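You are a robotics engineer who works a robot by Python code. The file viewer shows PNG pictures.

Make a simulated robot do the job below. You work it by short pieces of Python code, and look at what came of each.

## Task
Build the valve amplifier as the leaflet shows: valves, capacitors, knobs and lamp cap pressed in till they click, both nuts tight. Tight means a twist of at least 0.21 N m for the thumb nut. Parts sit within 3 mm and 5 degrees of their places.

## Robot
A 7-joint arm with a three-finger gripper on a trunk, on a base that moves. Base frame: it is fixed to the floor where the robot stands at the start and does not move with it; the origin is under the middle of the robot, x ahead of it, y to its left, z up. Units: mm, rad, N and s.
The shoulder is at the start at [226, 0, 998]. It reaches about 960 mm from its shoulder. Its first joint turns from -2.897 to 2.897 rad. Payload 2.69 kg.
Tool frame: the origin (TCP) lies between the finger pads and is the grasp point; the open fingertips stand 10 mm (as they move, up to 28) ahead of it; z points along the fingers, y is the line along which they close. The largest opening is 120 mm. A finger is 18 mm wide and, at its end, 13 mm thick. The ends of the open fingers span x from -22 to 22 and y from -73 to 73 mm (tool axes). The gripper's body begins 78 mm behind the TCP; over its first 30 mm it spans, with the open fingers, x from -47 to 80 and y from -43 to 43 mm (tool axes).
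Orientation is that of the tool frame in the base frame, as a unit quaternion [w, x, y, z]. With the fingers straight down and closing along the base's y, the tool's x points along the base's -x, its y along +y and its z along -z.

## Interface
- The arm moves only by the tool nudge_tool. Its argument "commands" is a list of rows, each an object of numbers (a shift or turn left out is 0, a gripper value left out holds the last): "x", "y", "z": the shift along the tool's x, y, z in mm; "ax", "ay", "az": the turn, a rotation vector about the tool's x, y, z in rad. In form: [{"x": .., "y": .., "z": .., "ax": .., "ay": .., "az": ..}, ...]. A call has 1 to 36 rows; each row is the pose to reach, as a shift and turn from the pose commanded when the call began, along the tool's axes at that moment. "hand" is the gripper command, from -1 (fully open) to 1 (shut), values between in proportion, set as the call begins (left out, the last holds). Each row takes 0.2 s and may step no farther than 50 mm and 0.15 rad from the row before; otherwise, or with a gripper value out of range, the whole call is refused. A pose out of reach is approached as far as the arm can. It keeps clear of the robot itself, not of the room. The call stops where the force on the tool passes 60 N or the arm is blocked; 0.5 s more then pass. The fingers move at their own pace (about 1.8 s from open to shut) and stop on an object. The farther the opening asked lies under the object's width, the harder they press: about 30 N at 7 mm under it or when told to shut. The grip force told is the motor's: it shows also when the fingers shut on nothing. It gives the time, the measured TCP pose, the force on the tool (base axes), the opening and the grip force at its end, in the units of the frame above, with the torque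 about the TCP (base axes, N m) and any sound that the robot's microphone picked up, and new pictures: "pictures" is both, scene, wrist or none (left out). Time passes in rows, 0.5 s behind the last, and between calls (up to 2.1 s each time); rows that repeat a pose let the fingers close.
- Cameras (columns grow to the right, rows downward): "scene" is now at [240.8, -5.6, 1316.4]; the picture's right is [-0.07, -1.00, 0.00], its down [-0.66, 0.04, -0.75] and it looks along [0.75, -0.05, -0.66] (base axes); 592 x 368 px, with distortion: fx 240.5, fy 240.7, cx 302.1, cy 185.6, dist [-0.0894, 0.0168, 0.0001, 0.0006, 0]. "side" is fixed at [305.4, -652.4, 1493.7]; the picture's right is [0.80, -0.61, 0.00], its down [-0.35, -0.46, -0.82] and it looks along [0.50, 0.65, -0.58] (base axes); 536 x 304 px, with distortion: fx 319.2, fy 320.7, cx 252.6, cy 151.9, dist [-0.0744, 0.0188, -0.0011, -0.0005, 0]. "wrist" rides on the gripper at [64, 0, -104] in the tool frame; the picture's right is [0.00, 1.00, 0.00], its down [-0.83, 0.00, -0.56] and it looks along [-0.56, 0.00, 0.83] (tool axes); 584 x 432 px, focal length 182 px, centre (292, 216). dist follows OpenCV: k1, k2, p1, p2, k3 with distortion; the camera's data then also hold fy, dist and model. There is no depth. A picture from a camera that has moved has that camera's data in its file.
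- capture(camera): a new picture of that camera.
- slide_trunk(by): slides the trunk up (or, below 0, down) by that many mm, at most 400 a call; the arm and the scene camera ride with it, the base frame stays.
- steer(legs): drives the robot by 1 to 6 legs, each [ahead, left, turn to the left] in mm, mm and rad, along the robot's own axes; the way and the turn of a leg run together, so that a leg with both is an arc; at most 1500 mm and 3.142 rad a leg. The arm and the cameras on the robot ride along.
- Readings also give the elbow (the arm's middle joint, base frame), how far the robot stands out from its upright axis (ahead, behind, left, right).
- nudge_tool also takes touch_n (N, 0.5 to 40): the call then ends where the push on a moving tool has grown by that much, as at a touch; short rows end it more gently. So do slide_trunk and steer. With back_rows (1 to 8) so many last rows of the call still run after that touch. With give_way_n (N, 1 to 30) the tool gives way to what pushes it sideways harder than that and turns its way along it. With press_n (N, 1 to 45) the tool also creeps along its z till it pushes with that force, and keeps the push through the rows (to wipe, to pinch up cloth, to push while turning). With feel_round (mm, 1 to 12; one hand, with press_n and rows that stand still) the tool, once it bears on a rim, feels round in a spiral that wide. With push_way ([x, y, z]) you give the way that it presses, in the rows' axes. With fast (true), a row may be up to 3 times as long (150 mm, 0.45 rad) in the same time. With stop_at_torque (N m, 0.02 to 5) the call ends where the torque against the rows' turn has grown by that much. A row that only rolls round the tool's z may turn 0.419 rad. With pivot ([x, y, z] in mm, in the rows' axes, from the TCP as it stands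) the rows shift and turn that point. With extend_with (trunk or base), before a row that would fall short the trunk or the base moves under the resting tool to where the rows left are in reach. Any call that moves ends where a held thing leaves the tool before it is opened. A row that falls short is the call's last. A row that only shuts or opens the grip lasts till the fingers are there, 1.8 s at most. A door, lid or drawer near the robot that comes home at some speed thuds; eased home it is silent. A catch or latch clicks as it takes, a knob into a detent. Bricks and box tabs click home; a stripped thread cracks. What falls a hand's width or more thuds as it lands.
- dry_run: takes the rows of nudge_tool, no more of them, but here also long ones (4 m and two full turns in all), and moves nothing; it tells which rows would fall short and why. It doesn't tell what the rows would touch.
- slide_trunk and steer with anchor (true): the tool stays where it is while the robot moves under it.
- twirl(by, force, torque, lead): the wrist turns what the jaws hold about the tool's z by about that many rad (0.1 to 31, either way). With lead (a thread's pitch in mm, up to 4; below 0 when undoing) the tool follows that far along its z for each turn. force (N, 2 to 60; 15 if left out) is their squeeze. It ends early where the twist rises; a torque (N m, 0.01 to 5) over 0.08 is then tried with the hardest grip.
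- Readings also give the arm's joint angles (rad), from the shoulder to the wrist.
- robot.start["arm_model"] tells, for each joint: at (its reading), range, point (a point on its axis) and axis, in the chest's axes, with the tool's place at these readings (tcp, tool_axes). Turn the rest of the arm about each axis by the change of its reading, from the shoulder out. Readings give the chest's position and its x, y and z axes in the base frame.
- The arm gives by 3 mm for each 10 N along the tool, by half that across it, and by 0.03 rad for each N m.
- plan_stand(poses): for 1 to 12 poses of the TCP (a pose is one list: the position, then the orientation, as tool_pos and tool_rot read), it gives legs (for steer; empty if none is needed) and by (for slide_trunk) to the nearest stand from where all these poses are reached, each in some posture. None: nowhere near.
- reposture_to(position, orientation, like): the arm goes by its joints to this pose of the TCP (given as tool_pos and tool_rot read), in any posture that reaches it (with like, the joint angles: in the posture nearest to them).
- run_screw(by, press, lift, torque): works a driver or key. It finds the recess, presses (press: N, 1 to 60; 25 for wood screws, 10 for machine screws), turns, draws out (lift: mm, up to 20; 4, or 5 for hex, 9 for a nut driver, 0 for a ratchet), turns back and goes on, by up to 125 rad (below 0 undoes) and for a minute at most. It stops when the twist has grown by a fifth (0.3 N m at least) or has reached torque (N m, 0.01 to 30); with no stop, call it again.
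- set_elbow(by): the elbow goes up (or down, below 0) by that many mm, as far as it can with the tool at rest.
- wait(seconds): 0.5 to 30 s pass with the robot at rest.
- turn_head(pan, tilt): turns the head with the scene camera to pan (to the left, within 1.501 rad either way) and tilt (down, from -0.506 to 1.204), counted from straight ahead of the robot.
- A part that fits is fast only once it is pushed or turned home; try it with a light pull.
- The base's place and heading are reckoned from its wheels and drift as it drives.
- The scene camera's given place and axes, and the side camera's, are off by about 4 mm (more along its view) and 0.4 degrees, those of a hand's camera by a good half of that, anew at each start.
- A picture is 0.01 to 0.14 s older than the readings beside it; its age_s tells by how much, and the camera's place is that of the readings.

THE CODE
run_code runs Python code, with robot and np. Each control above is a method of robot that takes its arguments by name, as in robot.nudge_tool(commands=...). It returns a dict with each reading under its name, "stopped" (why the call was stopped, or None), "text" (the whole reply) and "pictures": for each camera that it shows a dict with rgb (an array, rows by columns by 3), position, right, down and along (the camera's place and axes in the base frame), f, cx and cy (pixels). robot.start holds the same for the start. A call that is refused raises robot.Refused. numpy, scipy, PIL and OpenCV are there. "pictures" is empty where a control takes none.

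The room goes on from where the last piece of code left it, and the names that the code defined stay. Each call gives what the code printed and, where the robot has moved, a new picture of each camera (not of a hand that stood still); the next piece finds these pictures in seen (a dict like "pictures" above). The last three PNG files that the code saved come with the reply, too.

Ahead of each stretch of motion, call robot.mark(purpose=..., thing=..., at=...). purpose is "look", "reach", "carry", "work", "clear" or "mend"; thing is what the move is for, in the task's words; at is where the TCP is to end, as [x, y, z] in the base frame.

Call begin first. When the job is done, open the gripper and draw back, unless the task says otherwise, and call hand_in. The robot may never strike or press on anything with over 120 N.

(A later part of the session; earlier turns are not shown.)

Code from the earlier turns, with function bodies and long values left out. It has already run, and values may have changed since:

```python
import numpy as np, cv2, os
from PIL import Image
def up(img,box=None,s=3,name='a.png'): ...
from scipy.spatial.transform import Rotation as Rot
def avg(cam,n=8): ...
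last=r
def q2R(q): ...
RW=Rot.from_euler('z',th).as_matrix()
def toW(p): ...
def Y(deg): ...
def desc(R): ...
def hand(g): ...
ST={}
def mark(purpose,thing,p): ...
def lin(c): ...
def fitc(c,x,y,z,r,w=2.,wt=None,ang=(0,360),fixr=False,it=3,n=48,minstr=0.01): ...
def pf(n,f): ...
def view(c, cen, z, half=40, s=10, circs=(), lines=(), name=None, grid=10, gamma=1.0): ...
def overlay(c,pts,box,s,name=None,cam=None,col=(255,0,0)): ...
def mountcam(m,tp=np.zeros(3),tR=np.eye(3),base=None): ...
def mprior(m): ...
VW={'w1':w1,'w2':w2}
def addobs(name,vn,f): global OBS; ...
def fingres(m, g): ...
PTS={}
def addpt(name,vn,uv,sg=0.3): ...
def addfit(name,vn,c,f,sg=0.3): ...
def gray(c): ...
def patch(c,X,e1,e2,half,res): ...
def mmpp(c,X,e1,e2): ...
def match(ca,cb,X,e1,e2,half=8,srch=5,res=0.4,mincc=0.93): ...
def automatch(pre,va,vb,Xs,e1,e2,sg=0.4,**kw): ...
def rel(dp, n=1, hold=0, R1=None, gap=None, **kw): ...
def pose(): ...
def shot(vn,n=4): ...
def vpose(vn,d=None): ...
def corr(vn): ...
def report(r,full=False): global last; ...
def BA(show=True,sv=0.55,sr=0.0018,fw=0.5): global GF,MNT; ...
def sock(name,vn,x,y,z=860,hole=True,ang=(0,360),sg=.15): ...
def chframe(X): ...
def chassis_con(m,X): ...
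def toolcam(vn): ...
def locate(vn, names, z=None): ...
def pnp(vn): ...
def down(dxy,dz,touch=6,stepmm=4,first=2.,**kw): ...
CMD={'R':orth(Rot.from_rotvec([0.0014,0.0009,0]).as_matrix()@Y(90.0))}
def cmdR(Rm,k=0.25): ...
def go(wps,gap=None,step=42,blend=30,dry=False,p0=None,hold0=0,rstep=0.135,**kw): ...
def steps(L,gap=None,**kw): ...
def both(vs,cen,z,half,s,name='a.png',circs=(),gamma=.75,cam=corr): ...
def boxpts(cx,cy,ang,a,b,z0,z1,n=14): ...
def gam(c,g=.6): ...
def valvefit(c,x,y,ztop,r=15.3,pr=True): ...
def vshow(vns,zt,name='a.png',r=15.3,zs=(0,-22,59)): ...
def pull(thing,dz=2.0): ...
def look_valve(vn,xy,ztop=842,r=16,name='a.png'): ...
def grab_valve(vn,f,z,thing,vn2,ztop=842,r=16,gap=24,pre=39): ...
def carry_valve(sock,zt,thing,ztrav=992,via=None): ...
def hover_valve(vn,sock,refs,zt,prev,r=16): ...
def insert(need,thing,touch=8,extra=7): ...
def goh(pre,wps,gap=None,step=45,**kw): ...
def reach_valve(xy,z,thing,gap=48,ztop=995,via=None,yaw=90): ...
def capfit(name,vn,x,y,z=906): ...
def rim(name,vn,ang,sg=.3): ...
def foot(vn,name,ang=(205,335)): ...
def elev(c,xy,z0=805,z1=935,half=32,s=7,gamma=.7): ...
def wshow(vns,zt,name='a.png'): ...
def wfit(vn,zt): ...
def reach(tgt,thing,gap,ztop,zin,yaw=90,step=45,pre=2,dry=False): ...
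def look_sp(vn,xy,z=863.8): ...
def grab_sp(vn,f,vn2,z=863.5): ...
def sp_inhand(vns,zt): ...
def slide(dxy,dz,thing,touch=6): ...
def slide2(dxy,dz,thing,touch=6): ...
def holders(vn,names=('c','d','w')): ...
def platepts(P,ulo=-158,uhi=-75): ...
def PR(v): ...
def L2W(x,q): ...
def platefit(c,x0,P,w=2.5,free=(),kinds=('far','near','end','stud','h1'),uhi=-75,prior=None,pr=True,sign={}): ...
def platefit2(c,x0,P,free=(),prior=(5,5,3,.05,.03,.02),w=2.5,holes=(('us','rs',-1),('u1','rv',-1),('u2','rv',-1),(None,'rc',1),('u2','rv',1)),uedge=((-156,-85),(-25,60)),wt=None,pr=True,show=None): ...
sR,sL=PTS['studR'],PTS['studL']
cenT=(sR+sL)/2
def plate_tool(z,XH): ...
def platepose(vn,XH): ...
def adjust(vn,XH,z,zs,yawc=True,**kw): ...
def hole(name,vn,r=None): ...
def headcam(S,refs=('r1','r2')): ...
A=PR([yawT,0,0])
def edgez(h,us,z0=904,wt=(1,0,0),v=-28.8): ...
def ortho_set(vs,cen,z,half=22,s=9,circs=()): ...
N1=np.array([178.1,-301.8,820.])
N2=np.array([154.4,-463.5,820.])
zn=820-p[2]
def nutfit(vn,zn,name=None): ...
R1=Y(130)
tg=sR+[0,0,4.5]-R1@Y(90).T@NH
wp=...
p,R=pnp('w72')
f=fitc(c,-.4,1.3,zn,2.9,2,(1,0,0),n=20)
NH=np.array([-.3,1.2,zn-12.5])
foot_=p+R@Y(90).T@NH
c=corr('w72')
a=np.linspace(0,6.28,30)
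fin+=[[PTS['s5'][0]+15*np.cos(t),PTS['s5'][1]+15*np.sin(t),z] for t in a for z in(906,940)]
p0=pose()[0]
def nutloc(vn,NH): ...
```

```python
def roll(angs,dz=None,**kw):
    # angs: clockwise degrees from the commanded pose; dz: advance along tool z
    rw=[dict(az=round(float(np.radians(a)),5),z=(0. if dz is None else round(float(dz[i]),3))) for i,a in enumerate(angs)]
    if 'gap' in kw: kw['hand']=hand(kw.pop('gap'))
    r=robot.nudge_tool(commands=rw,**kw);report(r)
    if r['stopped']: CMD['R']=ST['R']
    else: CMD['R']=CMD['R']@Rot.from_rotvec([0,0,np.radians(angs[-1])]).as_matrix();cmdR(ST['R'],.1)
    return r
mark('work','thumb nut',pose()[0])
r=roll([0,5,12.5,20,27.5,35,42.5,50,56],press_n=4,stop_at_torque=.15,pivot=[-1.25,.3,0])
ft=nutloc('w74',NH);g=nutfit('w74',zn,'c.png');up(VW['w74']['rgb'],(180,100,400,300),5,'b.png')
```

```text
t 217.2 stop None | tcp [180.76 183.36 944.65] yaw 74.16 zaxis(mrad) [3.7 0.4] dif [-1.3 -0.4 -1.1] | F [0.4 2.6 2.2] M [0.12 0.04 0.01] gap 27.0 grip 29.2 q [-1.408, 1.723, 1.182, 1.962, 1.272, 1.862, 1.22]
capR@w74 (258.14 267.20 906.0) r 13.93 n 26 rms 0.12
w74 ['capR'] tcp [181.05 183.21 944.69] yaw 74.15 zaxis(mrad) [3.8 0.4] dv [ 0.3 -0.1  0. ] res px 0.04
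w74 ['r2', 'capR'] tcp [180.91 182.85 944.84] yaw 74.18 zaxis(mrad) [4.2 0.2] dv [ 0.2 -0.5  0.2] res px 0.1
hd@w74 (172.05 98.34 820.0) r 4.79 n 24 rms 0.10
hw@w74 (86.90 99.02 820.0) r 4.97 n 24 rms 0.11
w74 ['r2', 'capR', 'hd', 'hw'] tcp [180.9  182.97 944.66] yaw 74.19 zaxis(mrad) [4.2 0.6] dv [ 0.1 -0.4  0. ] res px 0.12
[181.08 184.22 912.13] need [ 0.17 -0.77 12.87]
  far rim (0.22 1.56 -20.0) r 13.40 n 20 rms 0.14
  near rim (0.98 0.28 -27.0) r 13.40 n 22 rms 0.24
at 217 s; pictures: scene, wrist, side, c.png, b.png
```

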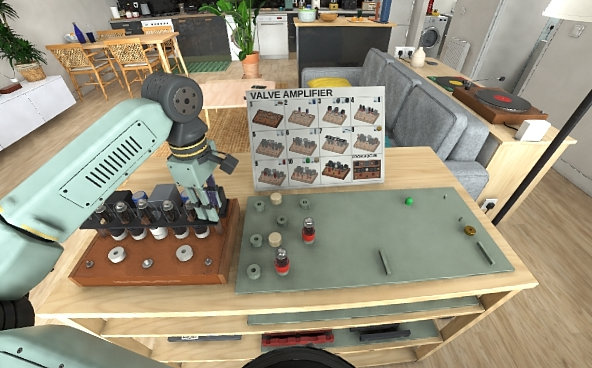

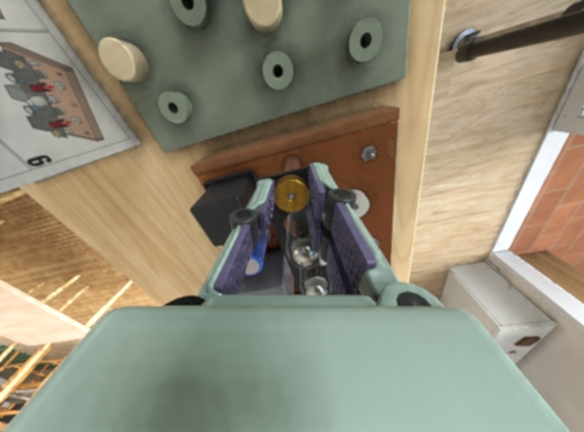

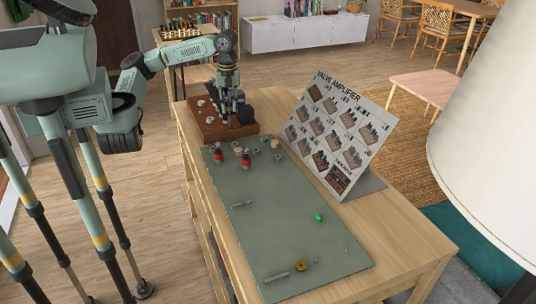

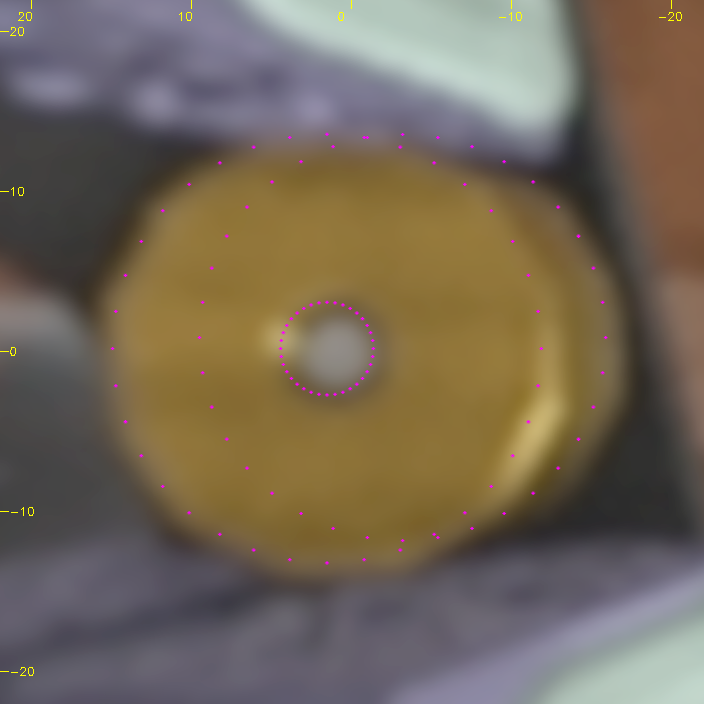

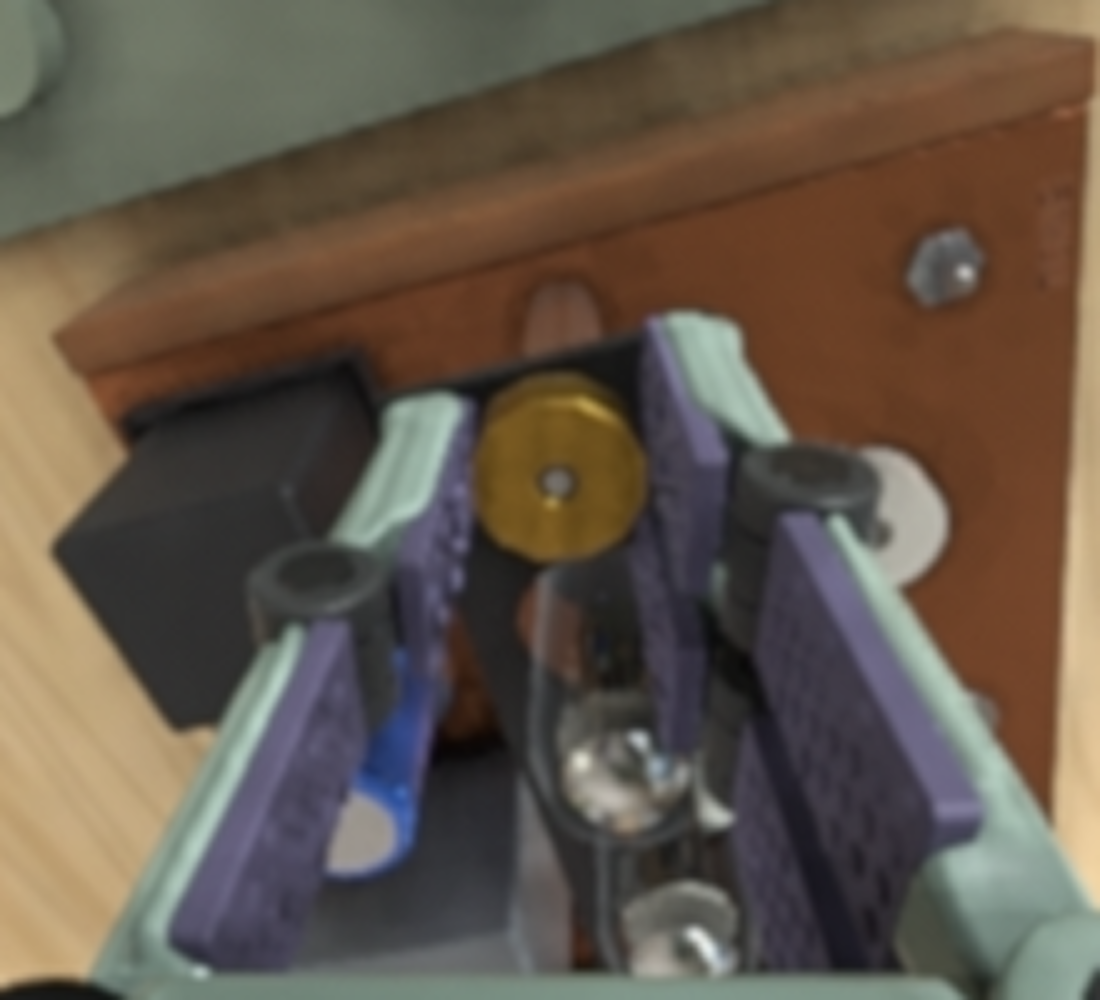

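```python
def quick(r):
    global last;last=r
    R=RW.T@q2R(r['tool_rot']);p=toW(r['tool_pos']);F_=RW.T@np.array(r['wrist_force']);M=RW.T@np.array(r['moment'])
    ex=[l for l in r['text'].split('\n') if l.startswith(('heard','stopped'))]
    print('t%.1f'%r['time_s'],p.round(1),desc(R),'F',F_.round(1),'M',M.round(2),'gap',r['finger_gap'],r['grasp_force'],'q7',r['joint angles'][6],ex);return r
def rollrows(angs,shift,fs):
    sh=CMD['R'].T@np.array(shift,float)
    return [dict(x=round(float(sh[0]*f),3),y=round(float(sh[1]*f),3),z=round(float(sh[2]*f),3),az=round(float(np.radians(a)),5)) for a,f in zip(angs,fs)]
def rollq(angs,shift=(0,0,0),gap=None,pr=True,**kw):
    fs=np.abs(np.array(angs,float)/angs[-1]) if angs[-1] else np.ones(len(angs))
    if gap is not None: kw['hand']=hand(gap)
    r=robot.nudge_tool(commands=rollrows(angs,shift,fs),**kw)
    global last;last=r
    if pr or r['stopped'] or 'heard' in r['text']: quick(r)
    if r['stopped']: CMD['R']=pose()[1]
    else: CMD['R']=CMD['R']@Rot.from_rotvec([0,0,np.radians(angs[-1])]).as_matrix()
    return r
mark('work','thumb nut',sR+[0,0,19])
for k in range(5):
    r=rollq([0,-18,-41,-60],(0.3,.6,.5) if k==0 else (0,0,.2),gap=36)
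    if r['stopped']:break
    r=rollq([0,18,41,60],(0,0,-.4),gap=22.8,stop_at_torque=.12)
    if r['stopped']:break
pose();ft=nutloc('w75',NH);g=nutfit('w75',zn,'c.png')
```

```text
t218.7 [180.8 181.8 943.1] yaw 134.08 zaxis(mrad) [-1.9  0.5] F [ 1.2  0.1 -0.5] M [-0.02 -0.03  0.  ] gap 36.1 0.0 q7 0.23 []
t220.4 [181.1 182.1 942.8] yaw 74.19 zaxis(mrad) [ 4.2 -1.4] F [3.2 4.4 0.2] M [0.12 0.01 0.02] gap 27.3 14.2 q7 1.269 []
t222.4 [181.2 181.7 943.3] yaw 133.93 zaxis(mrad) [-1.9  0.5] F [ 0.2 -0.7 -1.3] M [ 0.01 -0.02 -0.03] gap 35.9 0.1 q7 0.264 []
t224.1 [181.  181.8 943.2] yaw 73.93 zaxis(mrad) [4.2 1.4] F [ 0.5 -1.2  3.2] M [-0.05  0.02  0.02] gap 27.1 14.5 q7 1.26 []
t225.7 [180.3 182.1 943.4] yaw 134.44 zaxis(mrad) [0.5 1.9] F [0.5 0.5 0.9] M [ 0.02 -0.02  0.  ] gap 36.4 0.0 q7 0.244 []
t227.3 [182.1 183.6 943.4] yaw 74.19 zaxis(mrad) [2.8 2.8] F [0.9 1.6 2.2] M [ 0.08 -0.07  0.02] gap 27.1 14.2 q7 1.257 []
t228.8 [180.6 182.6 943.2] yaw 134.18 zaxis(mrad) [-4.4 -0.9] F [ 0.3 -0.4  0.2] M [ 0.01  0.01 -0.01] gap 35.7 0.1 q7 0.255 []
t230.5 [180.3 182.9 943.1] yaw 73.93 zaxis(mrad) [ 4.2 -1.4] F [ 2.7 -0.4  0.5] M [-0.02 -0.04  0.02] gap 27.1 14.7 q7 1.264 []
t232.0 [180.2 182.8 943.4] yaw 134.34 zaxis(mrad) [-3.9  1. ] F [0.3 0.5 0.3] M [ 0.    0.   -0.02] gap 36.4 0.1 q7 0.255 []
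t233.6 [180.3 183.  943.2] yaw 73.83 zaxis(mrad) [ 2.8 -2.8] F [ 2.2 -0.6  3.1] M [-0.02 -0.05  0.  ] gap 27.3 14.4 q7 1.267 []
capR@w75 (257.32 266.94 906.0) r 13.52 n 26 rms 0.13
w75 ['capR'] tcp [181.29 183.2  943.35] yaw 73.75 zaxis(mrad) [ 3.9 -1.6] dv [ 0.8 -0.2  0.3] res px 0.09
w75 ['r2', 'capR'] tcp [181.11 182.93 943.55] yaw 73.76 zaxis(mrad) [ 3.9 -1.6] dv [ 0.6 -0.5  0.5] res px 0.13
hd@w75 (172.01 98.07 820.0) r 4.80 n 24 rms 0.10
hw@w75 (86.82 98.85 820.0) r 4.95 n 24 rms 0.09
w75 ['r2', 'capR', 'hd', 'hw'] tcp [181.14 183.21 943.19] yaw 73.79 zaxis(mrad) [ 3.8 -0.8] dv [ 0.6 -0.2  0.2] res px 0.31
[181.31 184.42 910.66] need [-0.06 -0.97 14.34]
  far rim (0.01 1.64 -20.0) r 13.40 n 22 rms 0.22
  near rim (0.81 0.18 -27.0) r 13.40 n 23 rms 0.35
at 234 s; pictures: scene, wrist, side, c.png
```

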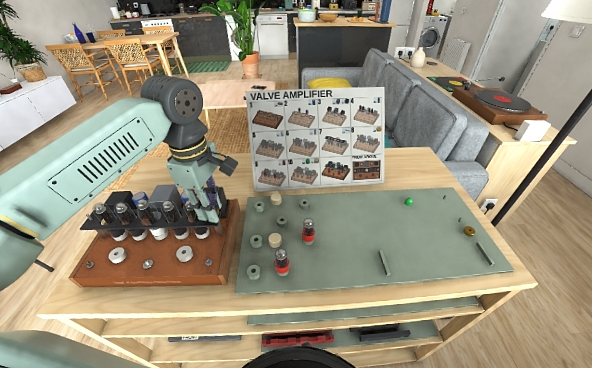

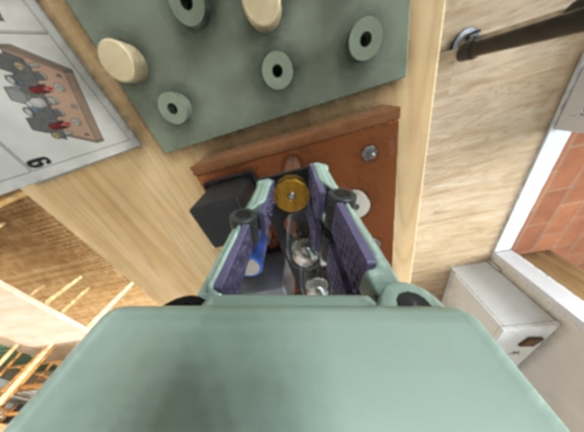

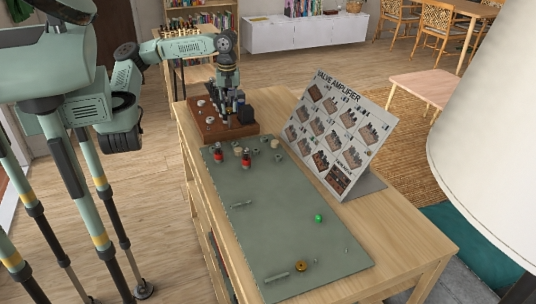

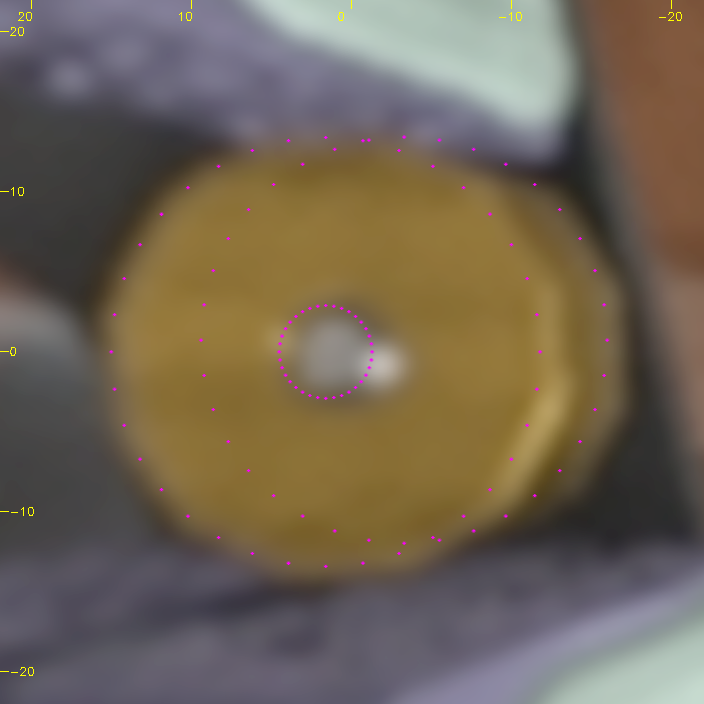

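```python
def strokes(n,gripgap=23.8,rows_=(0,18,41,60),lead=1.,shift=(0,0,0),tq=.1,every=4):
    for k in range(n):
        r=rollq([0,-18,-41,-60],np.array([0,0,.15])+(np.array(shift) if k==0 else 0),gap=36,pr=False)
        if r['stopped']:return k,r
        r=rollq(list(rows_),(0,0,-.15-lead/6),gap=gripgap,stop_at_torque=tq,pr=(k%every==0 or k==n-1))
        if r['stopped'] or 'heard' in r['text']:return k,r
    return n,r
def nuttop(vn,P_):
    p,R=vpose(vn);c=toolcam(vn);ax=(R@Y(90).T).T@(np.array([P_[0],P_[1],p[2]-20])-p)
    f,f2=nutfit(vn,zn);sm=(f['y']+f2['y'])/2
    z=p[2]+zn+(sm-ax[1])/.52;print('axis in hand',ax[:2].round(2),'nut seen',round(sm,2),'nut top z',round(z,2),'rel',round(z-p[2],2));return z
for v in('w73','w74','w75'): nuttop(v,sR)
k,r=strokes(22,shift=(-.2,0,0));print(k)
ft=nutloc('w76',NH);g=nutfit('w76',zn,'c.png');nuttop('w76',sR)
```

```text
far rim (-0.23 1.30 -20.0) r 13.40 n 21 rms 0.18
  near rim (-0.18 0.42 -27.0) r 13.40 n 20 rms 0.25
axis in hand [-0.32  0.67] nut seen 0.86 nut top z 924.99 rel -19.66
  far rim (0.22 1.56 -20.0) r 13.40 n 20 rms 0.14
  near rim (0.98 0.28 -27.0) r 13.40 n 22 rms 0.24
axis in hand [0.12 0.52] nut seen 0.92 nut top z 925.4 rel -19.26
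  far rim (0.01 1.64 -20.0) r 13.40 n 22 rms 0.22
  near rim (0.81 0.18 -27.0) r 13.40 n 23 rms 0.35
axis in hand [-0.03  0.25] nut seen 0.91 nut top z 924.42 rel -18.77
t237.2 [180.  183.6 942. ] yaw 74.09 zaxis(mrad) [2.8 0. ] F [ 4.1  1.9 -0.1] M [ 0.05 -0.06 -0.03] gap 27.1 11.5 q7 1.262 []
t250.1 [179.8 183.1 940.8] yaw 74.09 zaxis(mrad) [1.4 1.4] F [ 2.8 -0.3  0.7] M [ 0.04 -0.04 -0.03] gap 26.6 11.3 q7 1.257 []
t262.8 [181.  183.3 941.5] yaw 74.09 zaxis(mrad) [-1.4 -1.4] F [-1.  -0.3  3.4] M [-0.04 -0.02  0.05] gap 27.1 11.3 q7 1.269 []
t275.4 [180.6 183.7 939.8] yaw 73.93 zaxis(mrad) [2.8 2.8] F [-0.   1.5  1.1] M [ 0.09 -0.02  0.03] gap 26.5 11.6 q7 1.264 []
t288.6 [181.1 183.3 940.4] yaw 74.44 zaxis(mrad) [2.8 2.8] F [-0.2  3.7  1.7] M [ 0.04 -0.02  0.  ] gap 26.8 11.5 q7 1.241 []
t294.5 [181.  183.  940.2] yaw 115.20 zaxis(mrad) [2.5 5.5] F [0.1 1.6 0.7] M [ 0.04  0.02 -0.04] gap 27.1 10.7 q7 0.567 ['stopped in row 3: the torque grew by the amount asked; the commanded pose is now the measured one']
18
capR@w76 (257.80 266.88 906.0) r 13.94 n 48 rms 0.08
w76 ['capR'] tcp [181.47 182.95 939.86] yaw 115.20 zaxis(mrad) [2.8 5.1] dv [0.4 0.  0.2] res px 0.03
reject r2 (111.84 247.65 857.6) r 12.77 n 8 rms 0.15
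w76 ['capR'] tcp [181.47 182.95 939.86] yaw 115.20 zaxis(mrad) [2.8 5.1] dv [0.4 0.  0.2] res px 0.03
hd@w76 (171.55 97.83 820.0) r 4.88 n 24 rms 0.06
hw@w76 (86.36 98.43 820.0) r 4.79 n 24 rms 0.10
w76 ['capR', 'hd', 'hw'] tcp [181.74 183.58 939.25] yaw 115.21 zaxis(mrad) [3.1 5.5] dv [ 0.7  0.6 -0.4] res px 0.06
[181.06 184.71 906.72] need [ 0.19 -1.26 18.28]
  far rim (-0.12 2.18 -20.0) r 13.40 n 24 rms 0.28
  near rim (-0.37 0.17 -27.0) r 13.40 n 17 rms 0.18
  far rim (-0.12 2.18 -20.0) r 13.40 n 24 rms 0.28
  near rim (-0.37 0.17 -27.0) r 13.40 n 17 rms 0.18
axis in hand [-0.6   0.02] nut seen 1.17 nut top z 921.43 rel -17.82
at 295 s; pictures: scene, wrist, side, c.png
```

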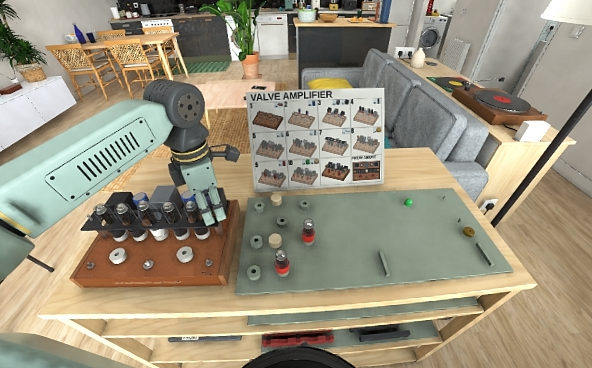

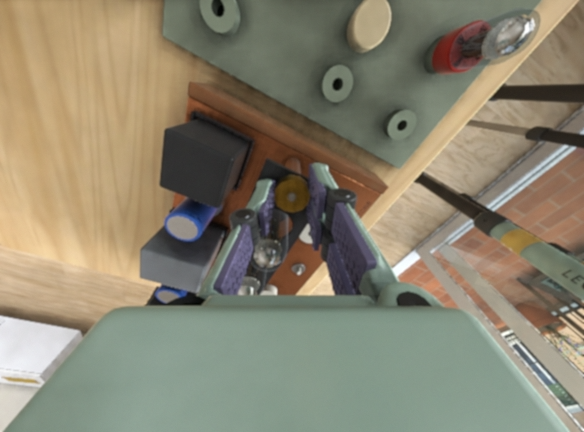

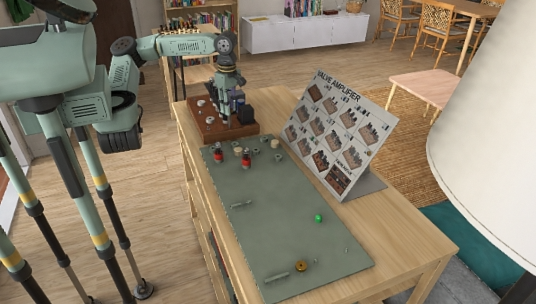

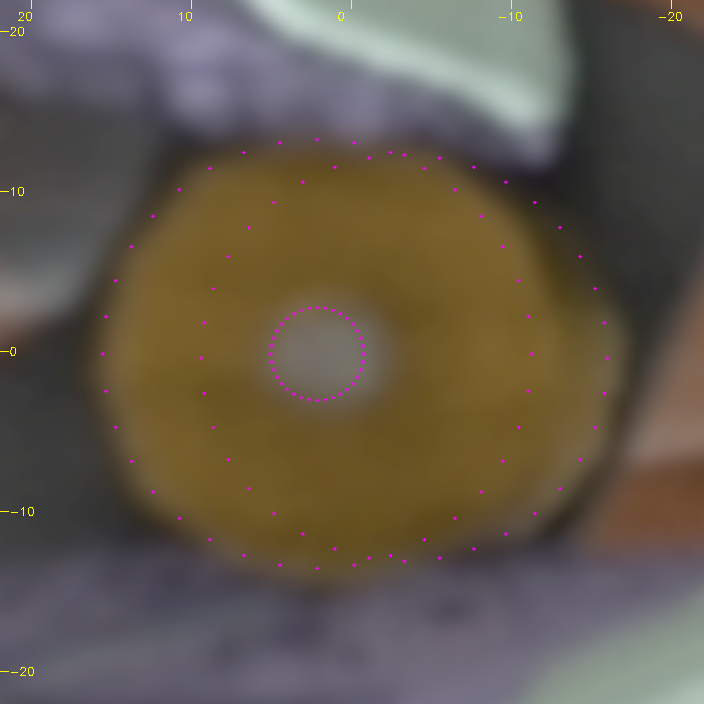

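```python
r=rollq([3,6,9,12,12,12],(0,0,0),stop_at_torque=.15);report(r,True);
```

```text
t296.6 [180.9 182.7 940.2] yaw 103.04 zaxis(mrad) [ 1.7 -1. ] F [-0.7 -0.6 -0.2] M [-0.02 -0.02  0.08] gap 27.1 10.7 q7 0.768 []
t 296.6 stop None | tcp [181.22 182.93 939.8 ] yaw 103.07 zaxis(mrad) [ 2.3 -0.1] dif [-0.7 -0.5  0.8] | F [-0.7 -0.6 -0.2] M [-0.02 -0.02  0.08] gap 27.1 grip 10.7 q [-1.466, 1.864, 1.295, 1.976, 1.192, 1.693, 0.768]
    time_s: 296.6
    tool_pos: [893.2, 262.0, 940.2]
    tool_rot: [0.0, -0.686, 0.728, -0.001]
    wrist_force: [-0.8, -0.4, -0.2]
    mean force: [-0.18, -0.08, 0.14]
    moment: [-0.02, -0.01, 0.08]
    finger_gap: 27.1
    grasp_force: 10.7
    joint angles: [-1.466, 1.864, 1.295, 1.976, 1.192, 1.693, 0.768]
    elbow: [636.6, 510.6, 1117.4]
    joints allow a turn about the tool's z of: [2.269, -0.698]
    trunk travel left (down, up): [-580.0, 33.0]
    robot x, y, heading: [258.4, 270.3, -0.284]
    stands out: [662.0, 306.0, 411.0, 306.0]
    chest position: [378.6, 237.4, 1003.6]
    chest axes: [[0.9591, -0.283, 0.0], [0.283, 0.9591, 0.0], [0.0, 0.0, 1.0]]
    head pan, tilt: [-0.066, 0.723]
at 297 s; pictures: scene, wrist, side
```

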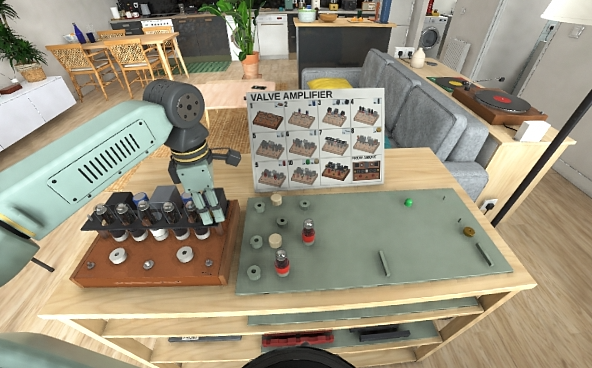

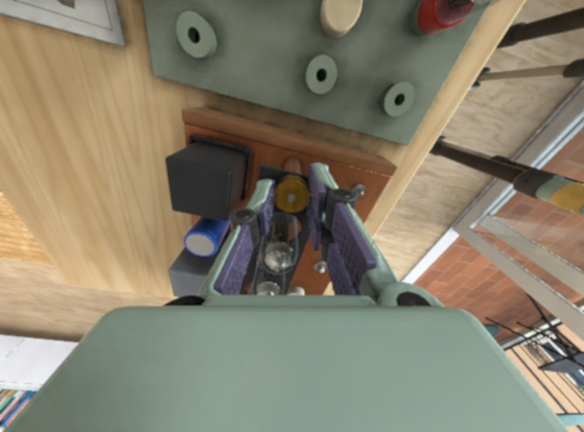

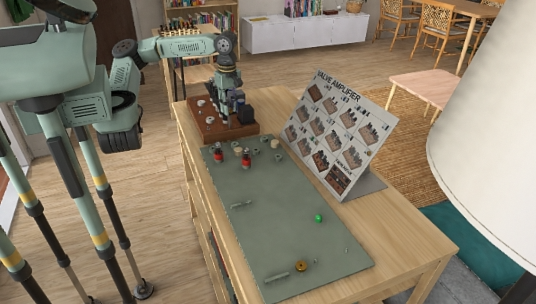

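```python
rc=robot.capture(camera='wrist');print(rc.keys())
r=rollq([0,3,6,9,12],(0,0,0),gap=18,stop_at_torque=.18)
shot('w77',3);nutfit('w77',zn,'c.png');
```

```text
dict_keys(['stopped', 'text', 'taken', 'pictures'])
t298.6 [180.8 182.4 940.1] yaw 91.49 zaxis(mrad) [2.4 3.2] F [-0.9 -1.7 -0.4] M [-0.03  0.03  0.19] gap 27.1 28.7 q7 0.96 []
  far rim (-0.17 2.55 -20.0) r 13.40 n 20 rms 0.17
  near rim (-0.44 0.35 -27.0) r 13.40 n 19 rms 0.24
at 299 s; pictures: scene, wrist, side, c.png
```

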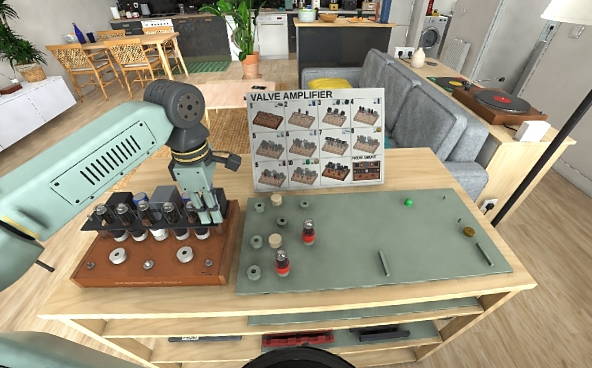

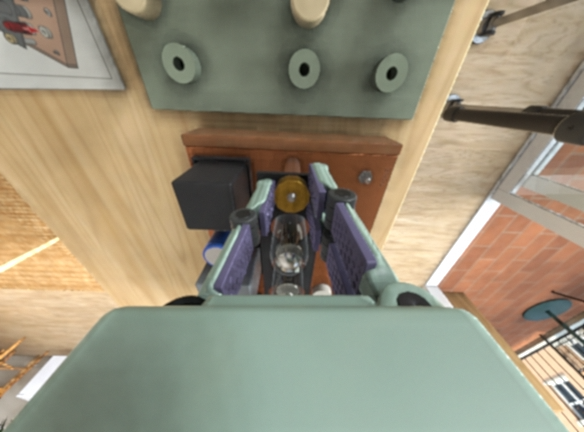

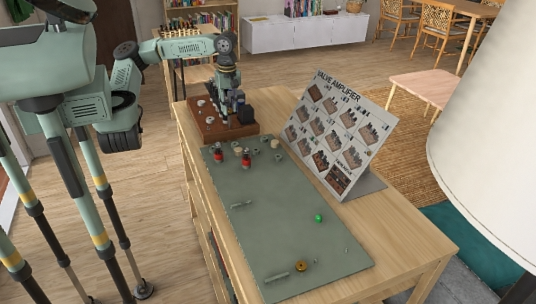

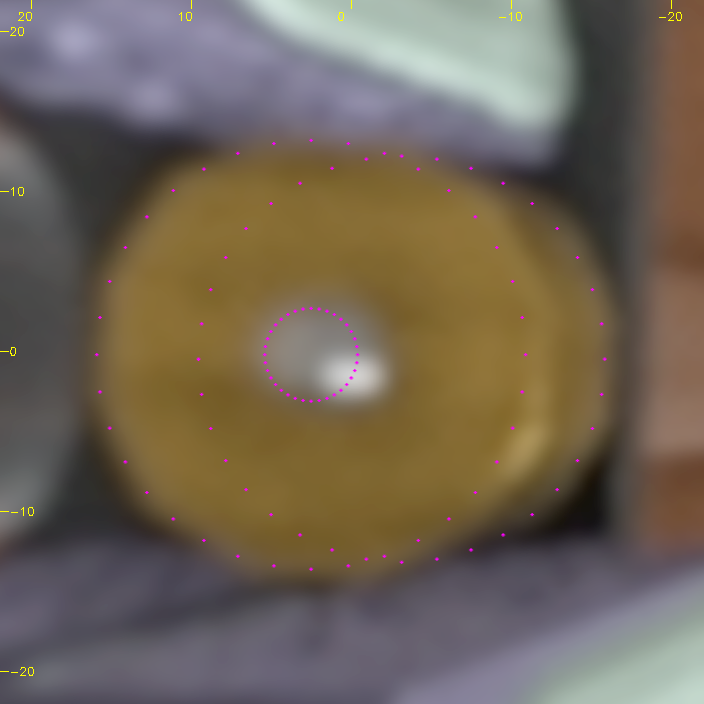

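```python
r=rollq([3,6,9,11,11],(0,0,0),stop_at_torque=.2)
shot('w78',3);nutfit('w78',zn,'c.png');
```

```text
t300.2 [180.7 182.8 940.2] yaw 80.45 zaxis(mrad) [2.8 0.2] F [-0.2  0.4 -0.7] M [0.02 0.09 0.24] gap 26.7 28.9 q7 1.143 []
  far rim (-0.23 2.43 -20.0) r 13.40 n 20 rms 0.21
  near rim (0.82 0.17 -27.0) r 13.40 n 18 rms 0.19
at 300 s; pictures: scene, wrist, side, c.png
```

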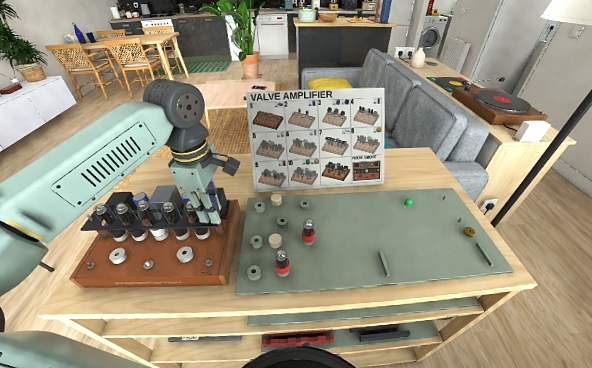

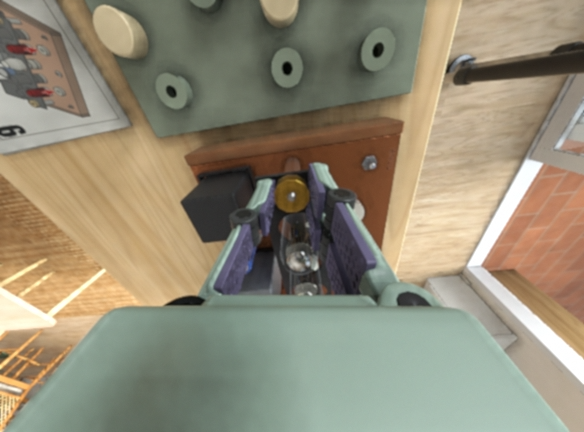

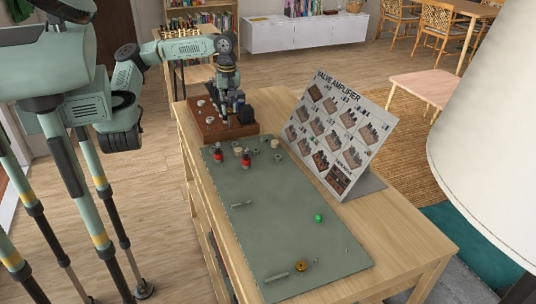

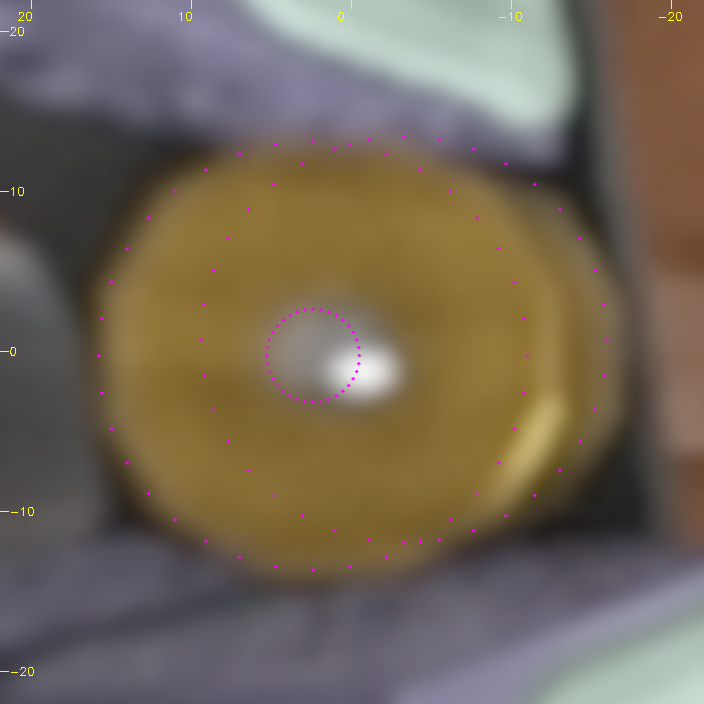

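```python
r=rollq([3,6,8,8],(0,0,0),stop_at_torque=.2)
shot('w79',3);nutfit('w79',zn,'c.png');
S=avg('scene',8);up(S['rgb'],(150,150,270,260),8,'b.png')
```

```text
t301.5 [181.3 182.4 938.9] yaw 72.55 zaxis(mrad) [ 2.8 -0. ] F [-1.3 -0.2  0. ] M [-0.05  0.07  0.28] gap 27.3 28.2 q7 1.276 []
  far rim (-0.82 3.07 -20.0) r 13.40 n 20 rms 0.27
  near rim (0.95 0.91 -27.0) r 13.40 n 19 rms 0.40
at 302 s; pictures: scene, wrist, side, c.png, b.png
```

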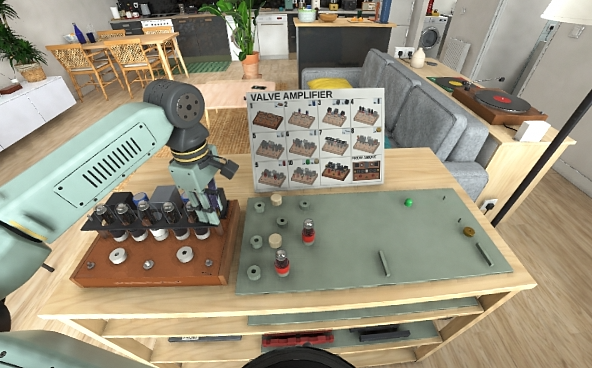

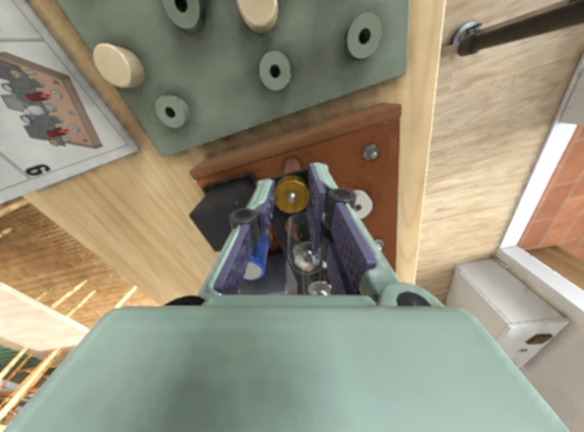

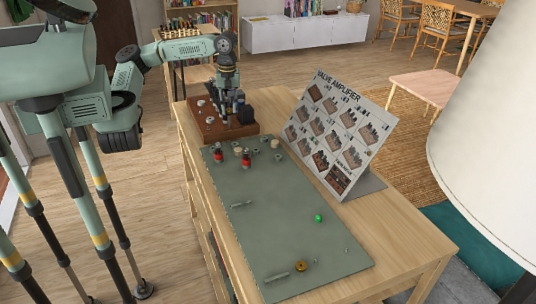

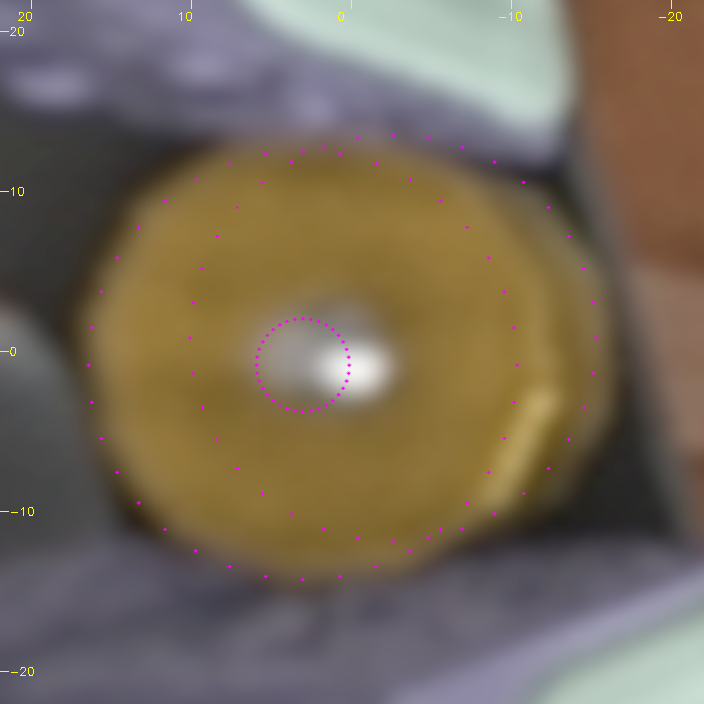

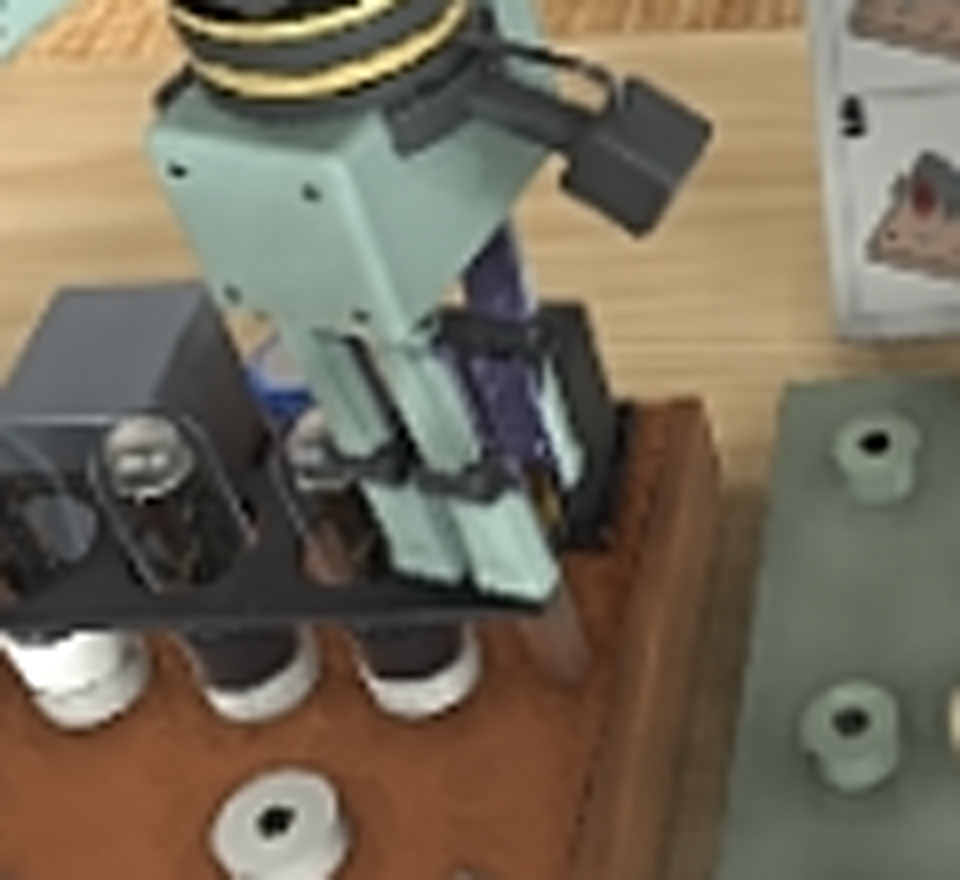

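```python
for v in('w77','w78','w79'):
    try:
        pnp0=None;holders(v,('d','w'));pnp(v)
    except Exception as e: print(v,e)
Ec=cenT[:2]-160*A[:2,0]
for z in(905,):
    Image.fromarray(np.hstack([view(corr(v),(183,180),z,(18,40),10,gamma=.55,grid=5) for v in('w69','w73','w74','w76')])).save('a.png')
Image.fromarray(np.hstack([elev(corr(v),N1[:2],785,835,24,9) for v in('w2','w10','w15','w19')])).save('b.png')
sd=avg('side',16);up(sd['rgb'],(285,252,317,280),24,'c.png')
```

```text
hd@w77 (172.01 98.01 820.0) r 4.87 n 24 rms 0.12
hw@w77 (86.88 98.72 820.0) r 4.93 n 24 rms 0.08
w77 ['hd', 'hw'] tcp [181.43 183.02 939.26] yaw 91.41 zaxis(mrad) [3.5 4.1] dv [ 0.   0.5 -0.1] res px 0.03
hd@w78 (171.70 98.11 820.0) r 4.81 n 24 rms 0.15
hw@w78 (86.55 98.76 820.0) r 4.96 n 24 rms 0.12
w78 ['hd', 'hw'] tcp [181.22 183.53 939.59] yaw 80.48 zaxis(mrad) [3.3 1.2] dv [ 0.3  0.4 -0.2] res px 0.01
hd@w79 (171.97 97.57 820.0) r 4.88 n 24 rms 0.09
w79 ['hd'] tcp [180.95 182.84 939.23] yaw 72.56 zaxis(mrad) [2.3 0.7] dv [ 0.1  0.9 -0.1] res px 0.02
at 302 s; pictures: a.png, b.png, c.png
```

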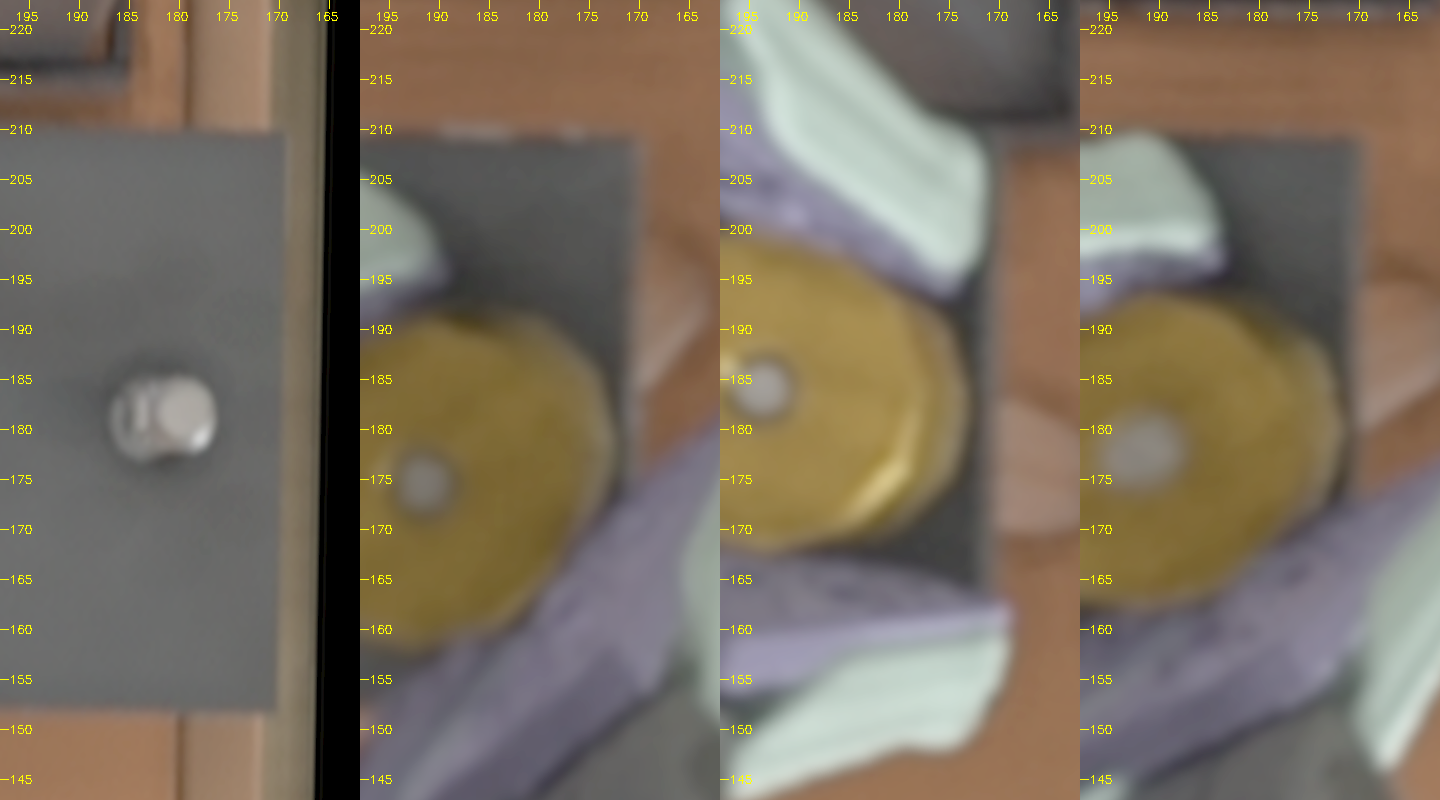

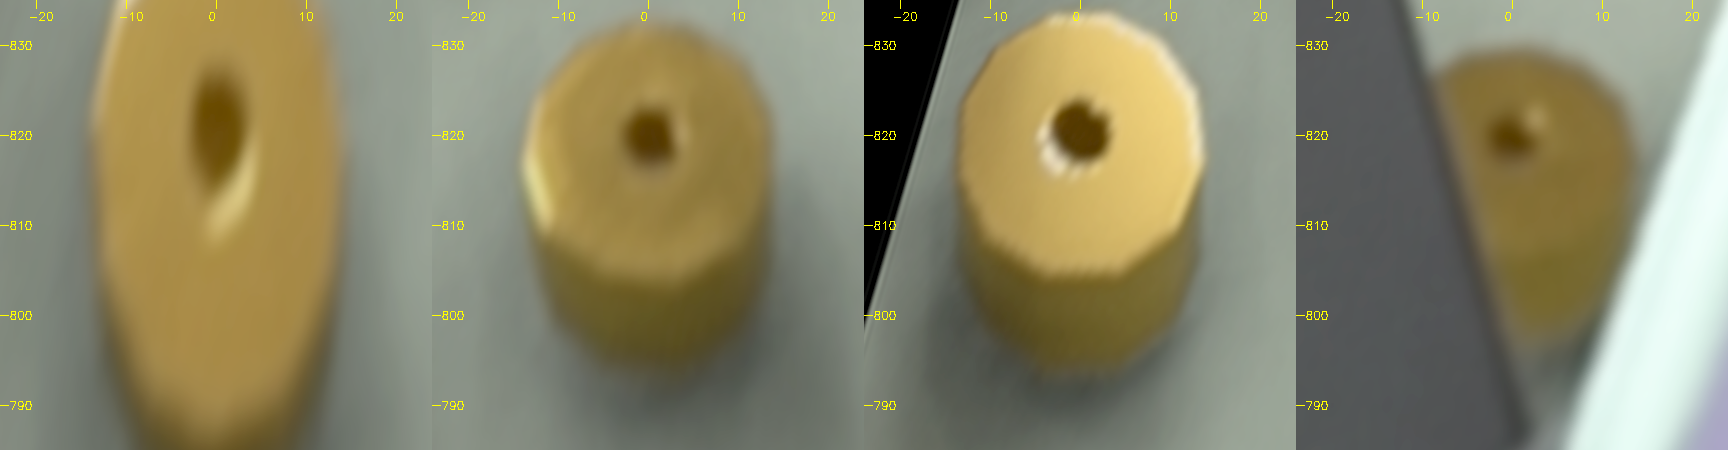

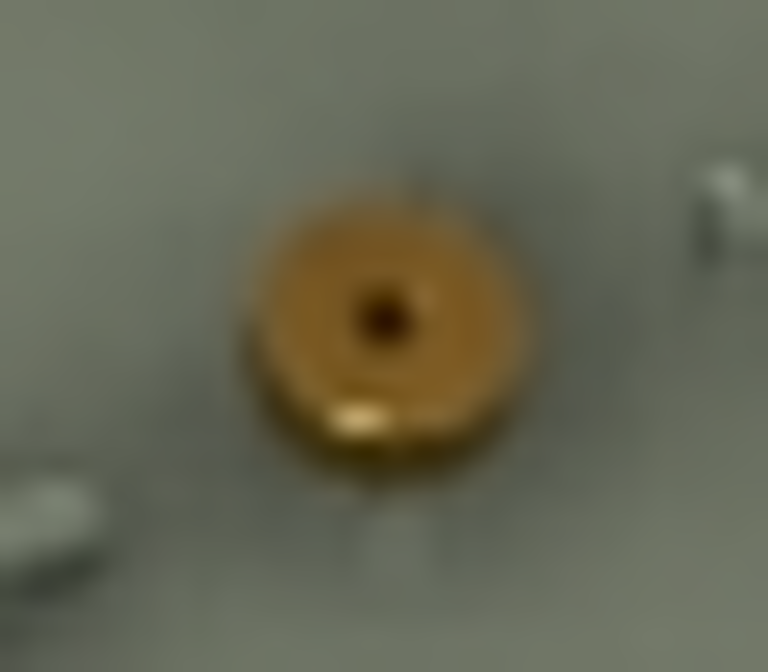

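```python
print([l for l in last['text'].split('\n') if 'allow' in l])
p0=pose()[0];tg=np.array([N2[0],N2[1],860.]);R2=Y(76)
wp=[([181,181,962],Y(75),18),([180,150,985],R2,32),([175,-60,965],R2),([157,-425,915],R2),([tg[0],tg[1],885],R2,30),(tg,R2,20)]
go(wp,dry=True)
mark('reach','thumb nut',tg);r=goh([(0,0,0)]*2,wp,gap=39)
c=shot('w80',4)
f=fitc(c,*N2,2.9,2.4,(1,0,0),n=20);f=fitc(c,f['x'],f['y'],820,2.9,1.5,(1,0,0),n=20);pf('hole',f)
f2=fitc(c,f['x'],f['y'],820,13.4,2,(-1,0,1.3),ang=(20,130),n=24,fixr=True);pf('rim',f2)
view(c,N2[:2],820,26,14,[f,f2],name='a.png',gamma=.8);print(vpose('w80')[0])
print([l for l in last['text'].split('\n') if 'allow' in l])
S=avg('scene',8);up(S['rgb'],(60,160,260,290),6,'b.png')
```

```text
["joints allow a turn about the tool's z of: [1.745, -1.222]"]
21 every row is in reach
t 306.8 stop None | tcp [ 151.36 -463.09  860.8 ] yaw 75.57 zaxis(mrad) [ 2.  -1.6] dif [ 0.9  0.5 -1.2] | F [-0.6  0.4  0.4] M [ 0.02  0.02 -0.02] gap 39.1 grip 0.0 q [0.232, 1.826, 1.639, 1.374, 1.309, 1.553, 0.227]
    rows 22 miss [-3.04  0.41  0.8 ]
hole (154.01 -463.02 820.0) r 2.66 n 20 rms 0.13
rim (154.37 -462.91 820.0) r 13.40 n 24 rms 0.08
[ 151.36 -463.09  860.8 ]
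["joints allow a turn about the tool's z of: [2.793, -3.316]"]
at 307 s; pictures: scene, wrist, side, a.png, b.png
```

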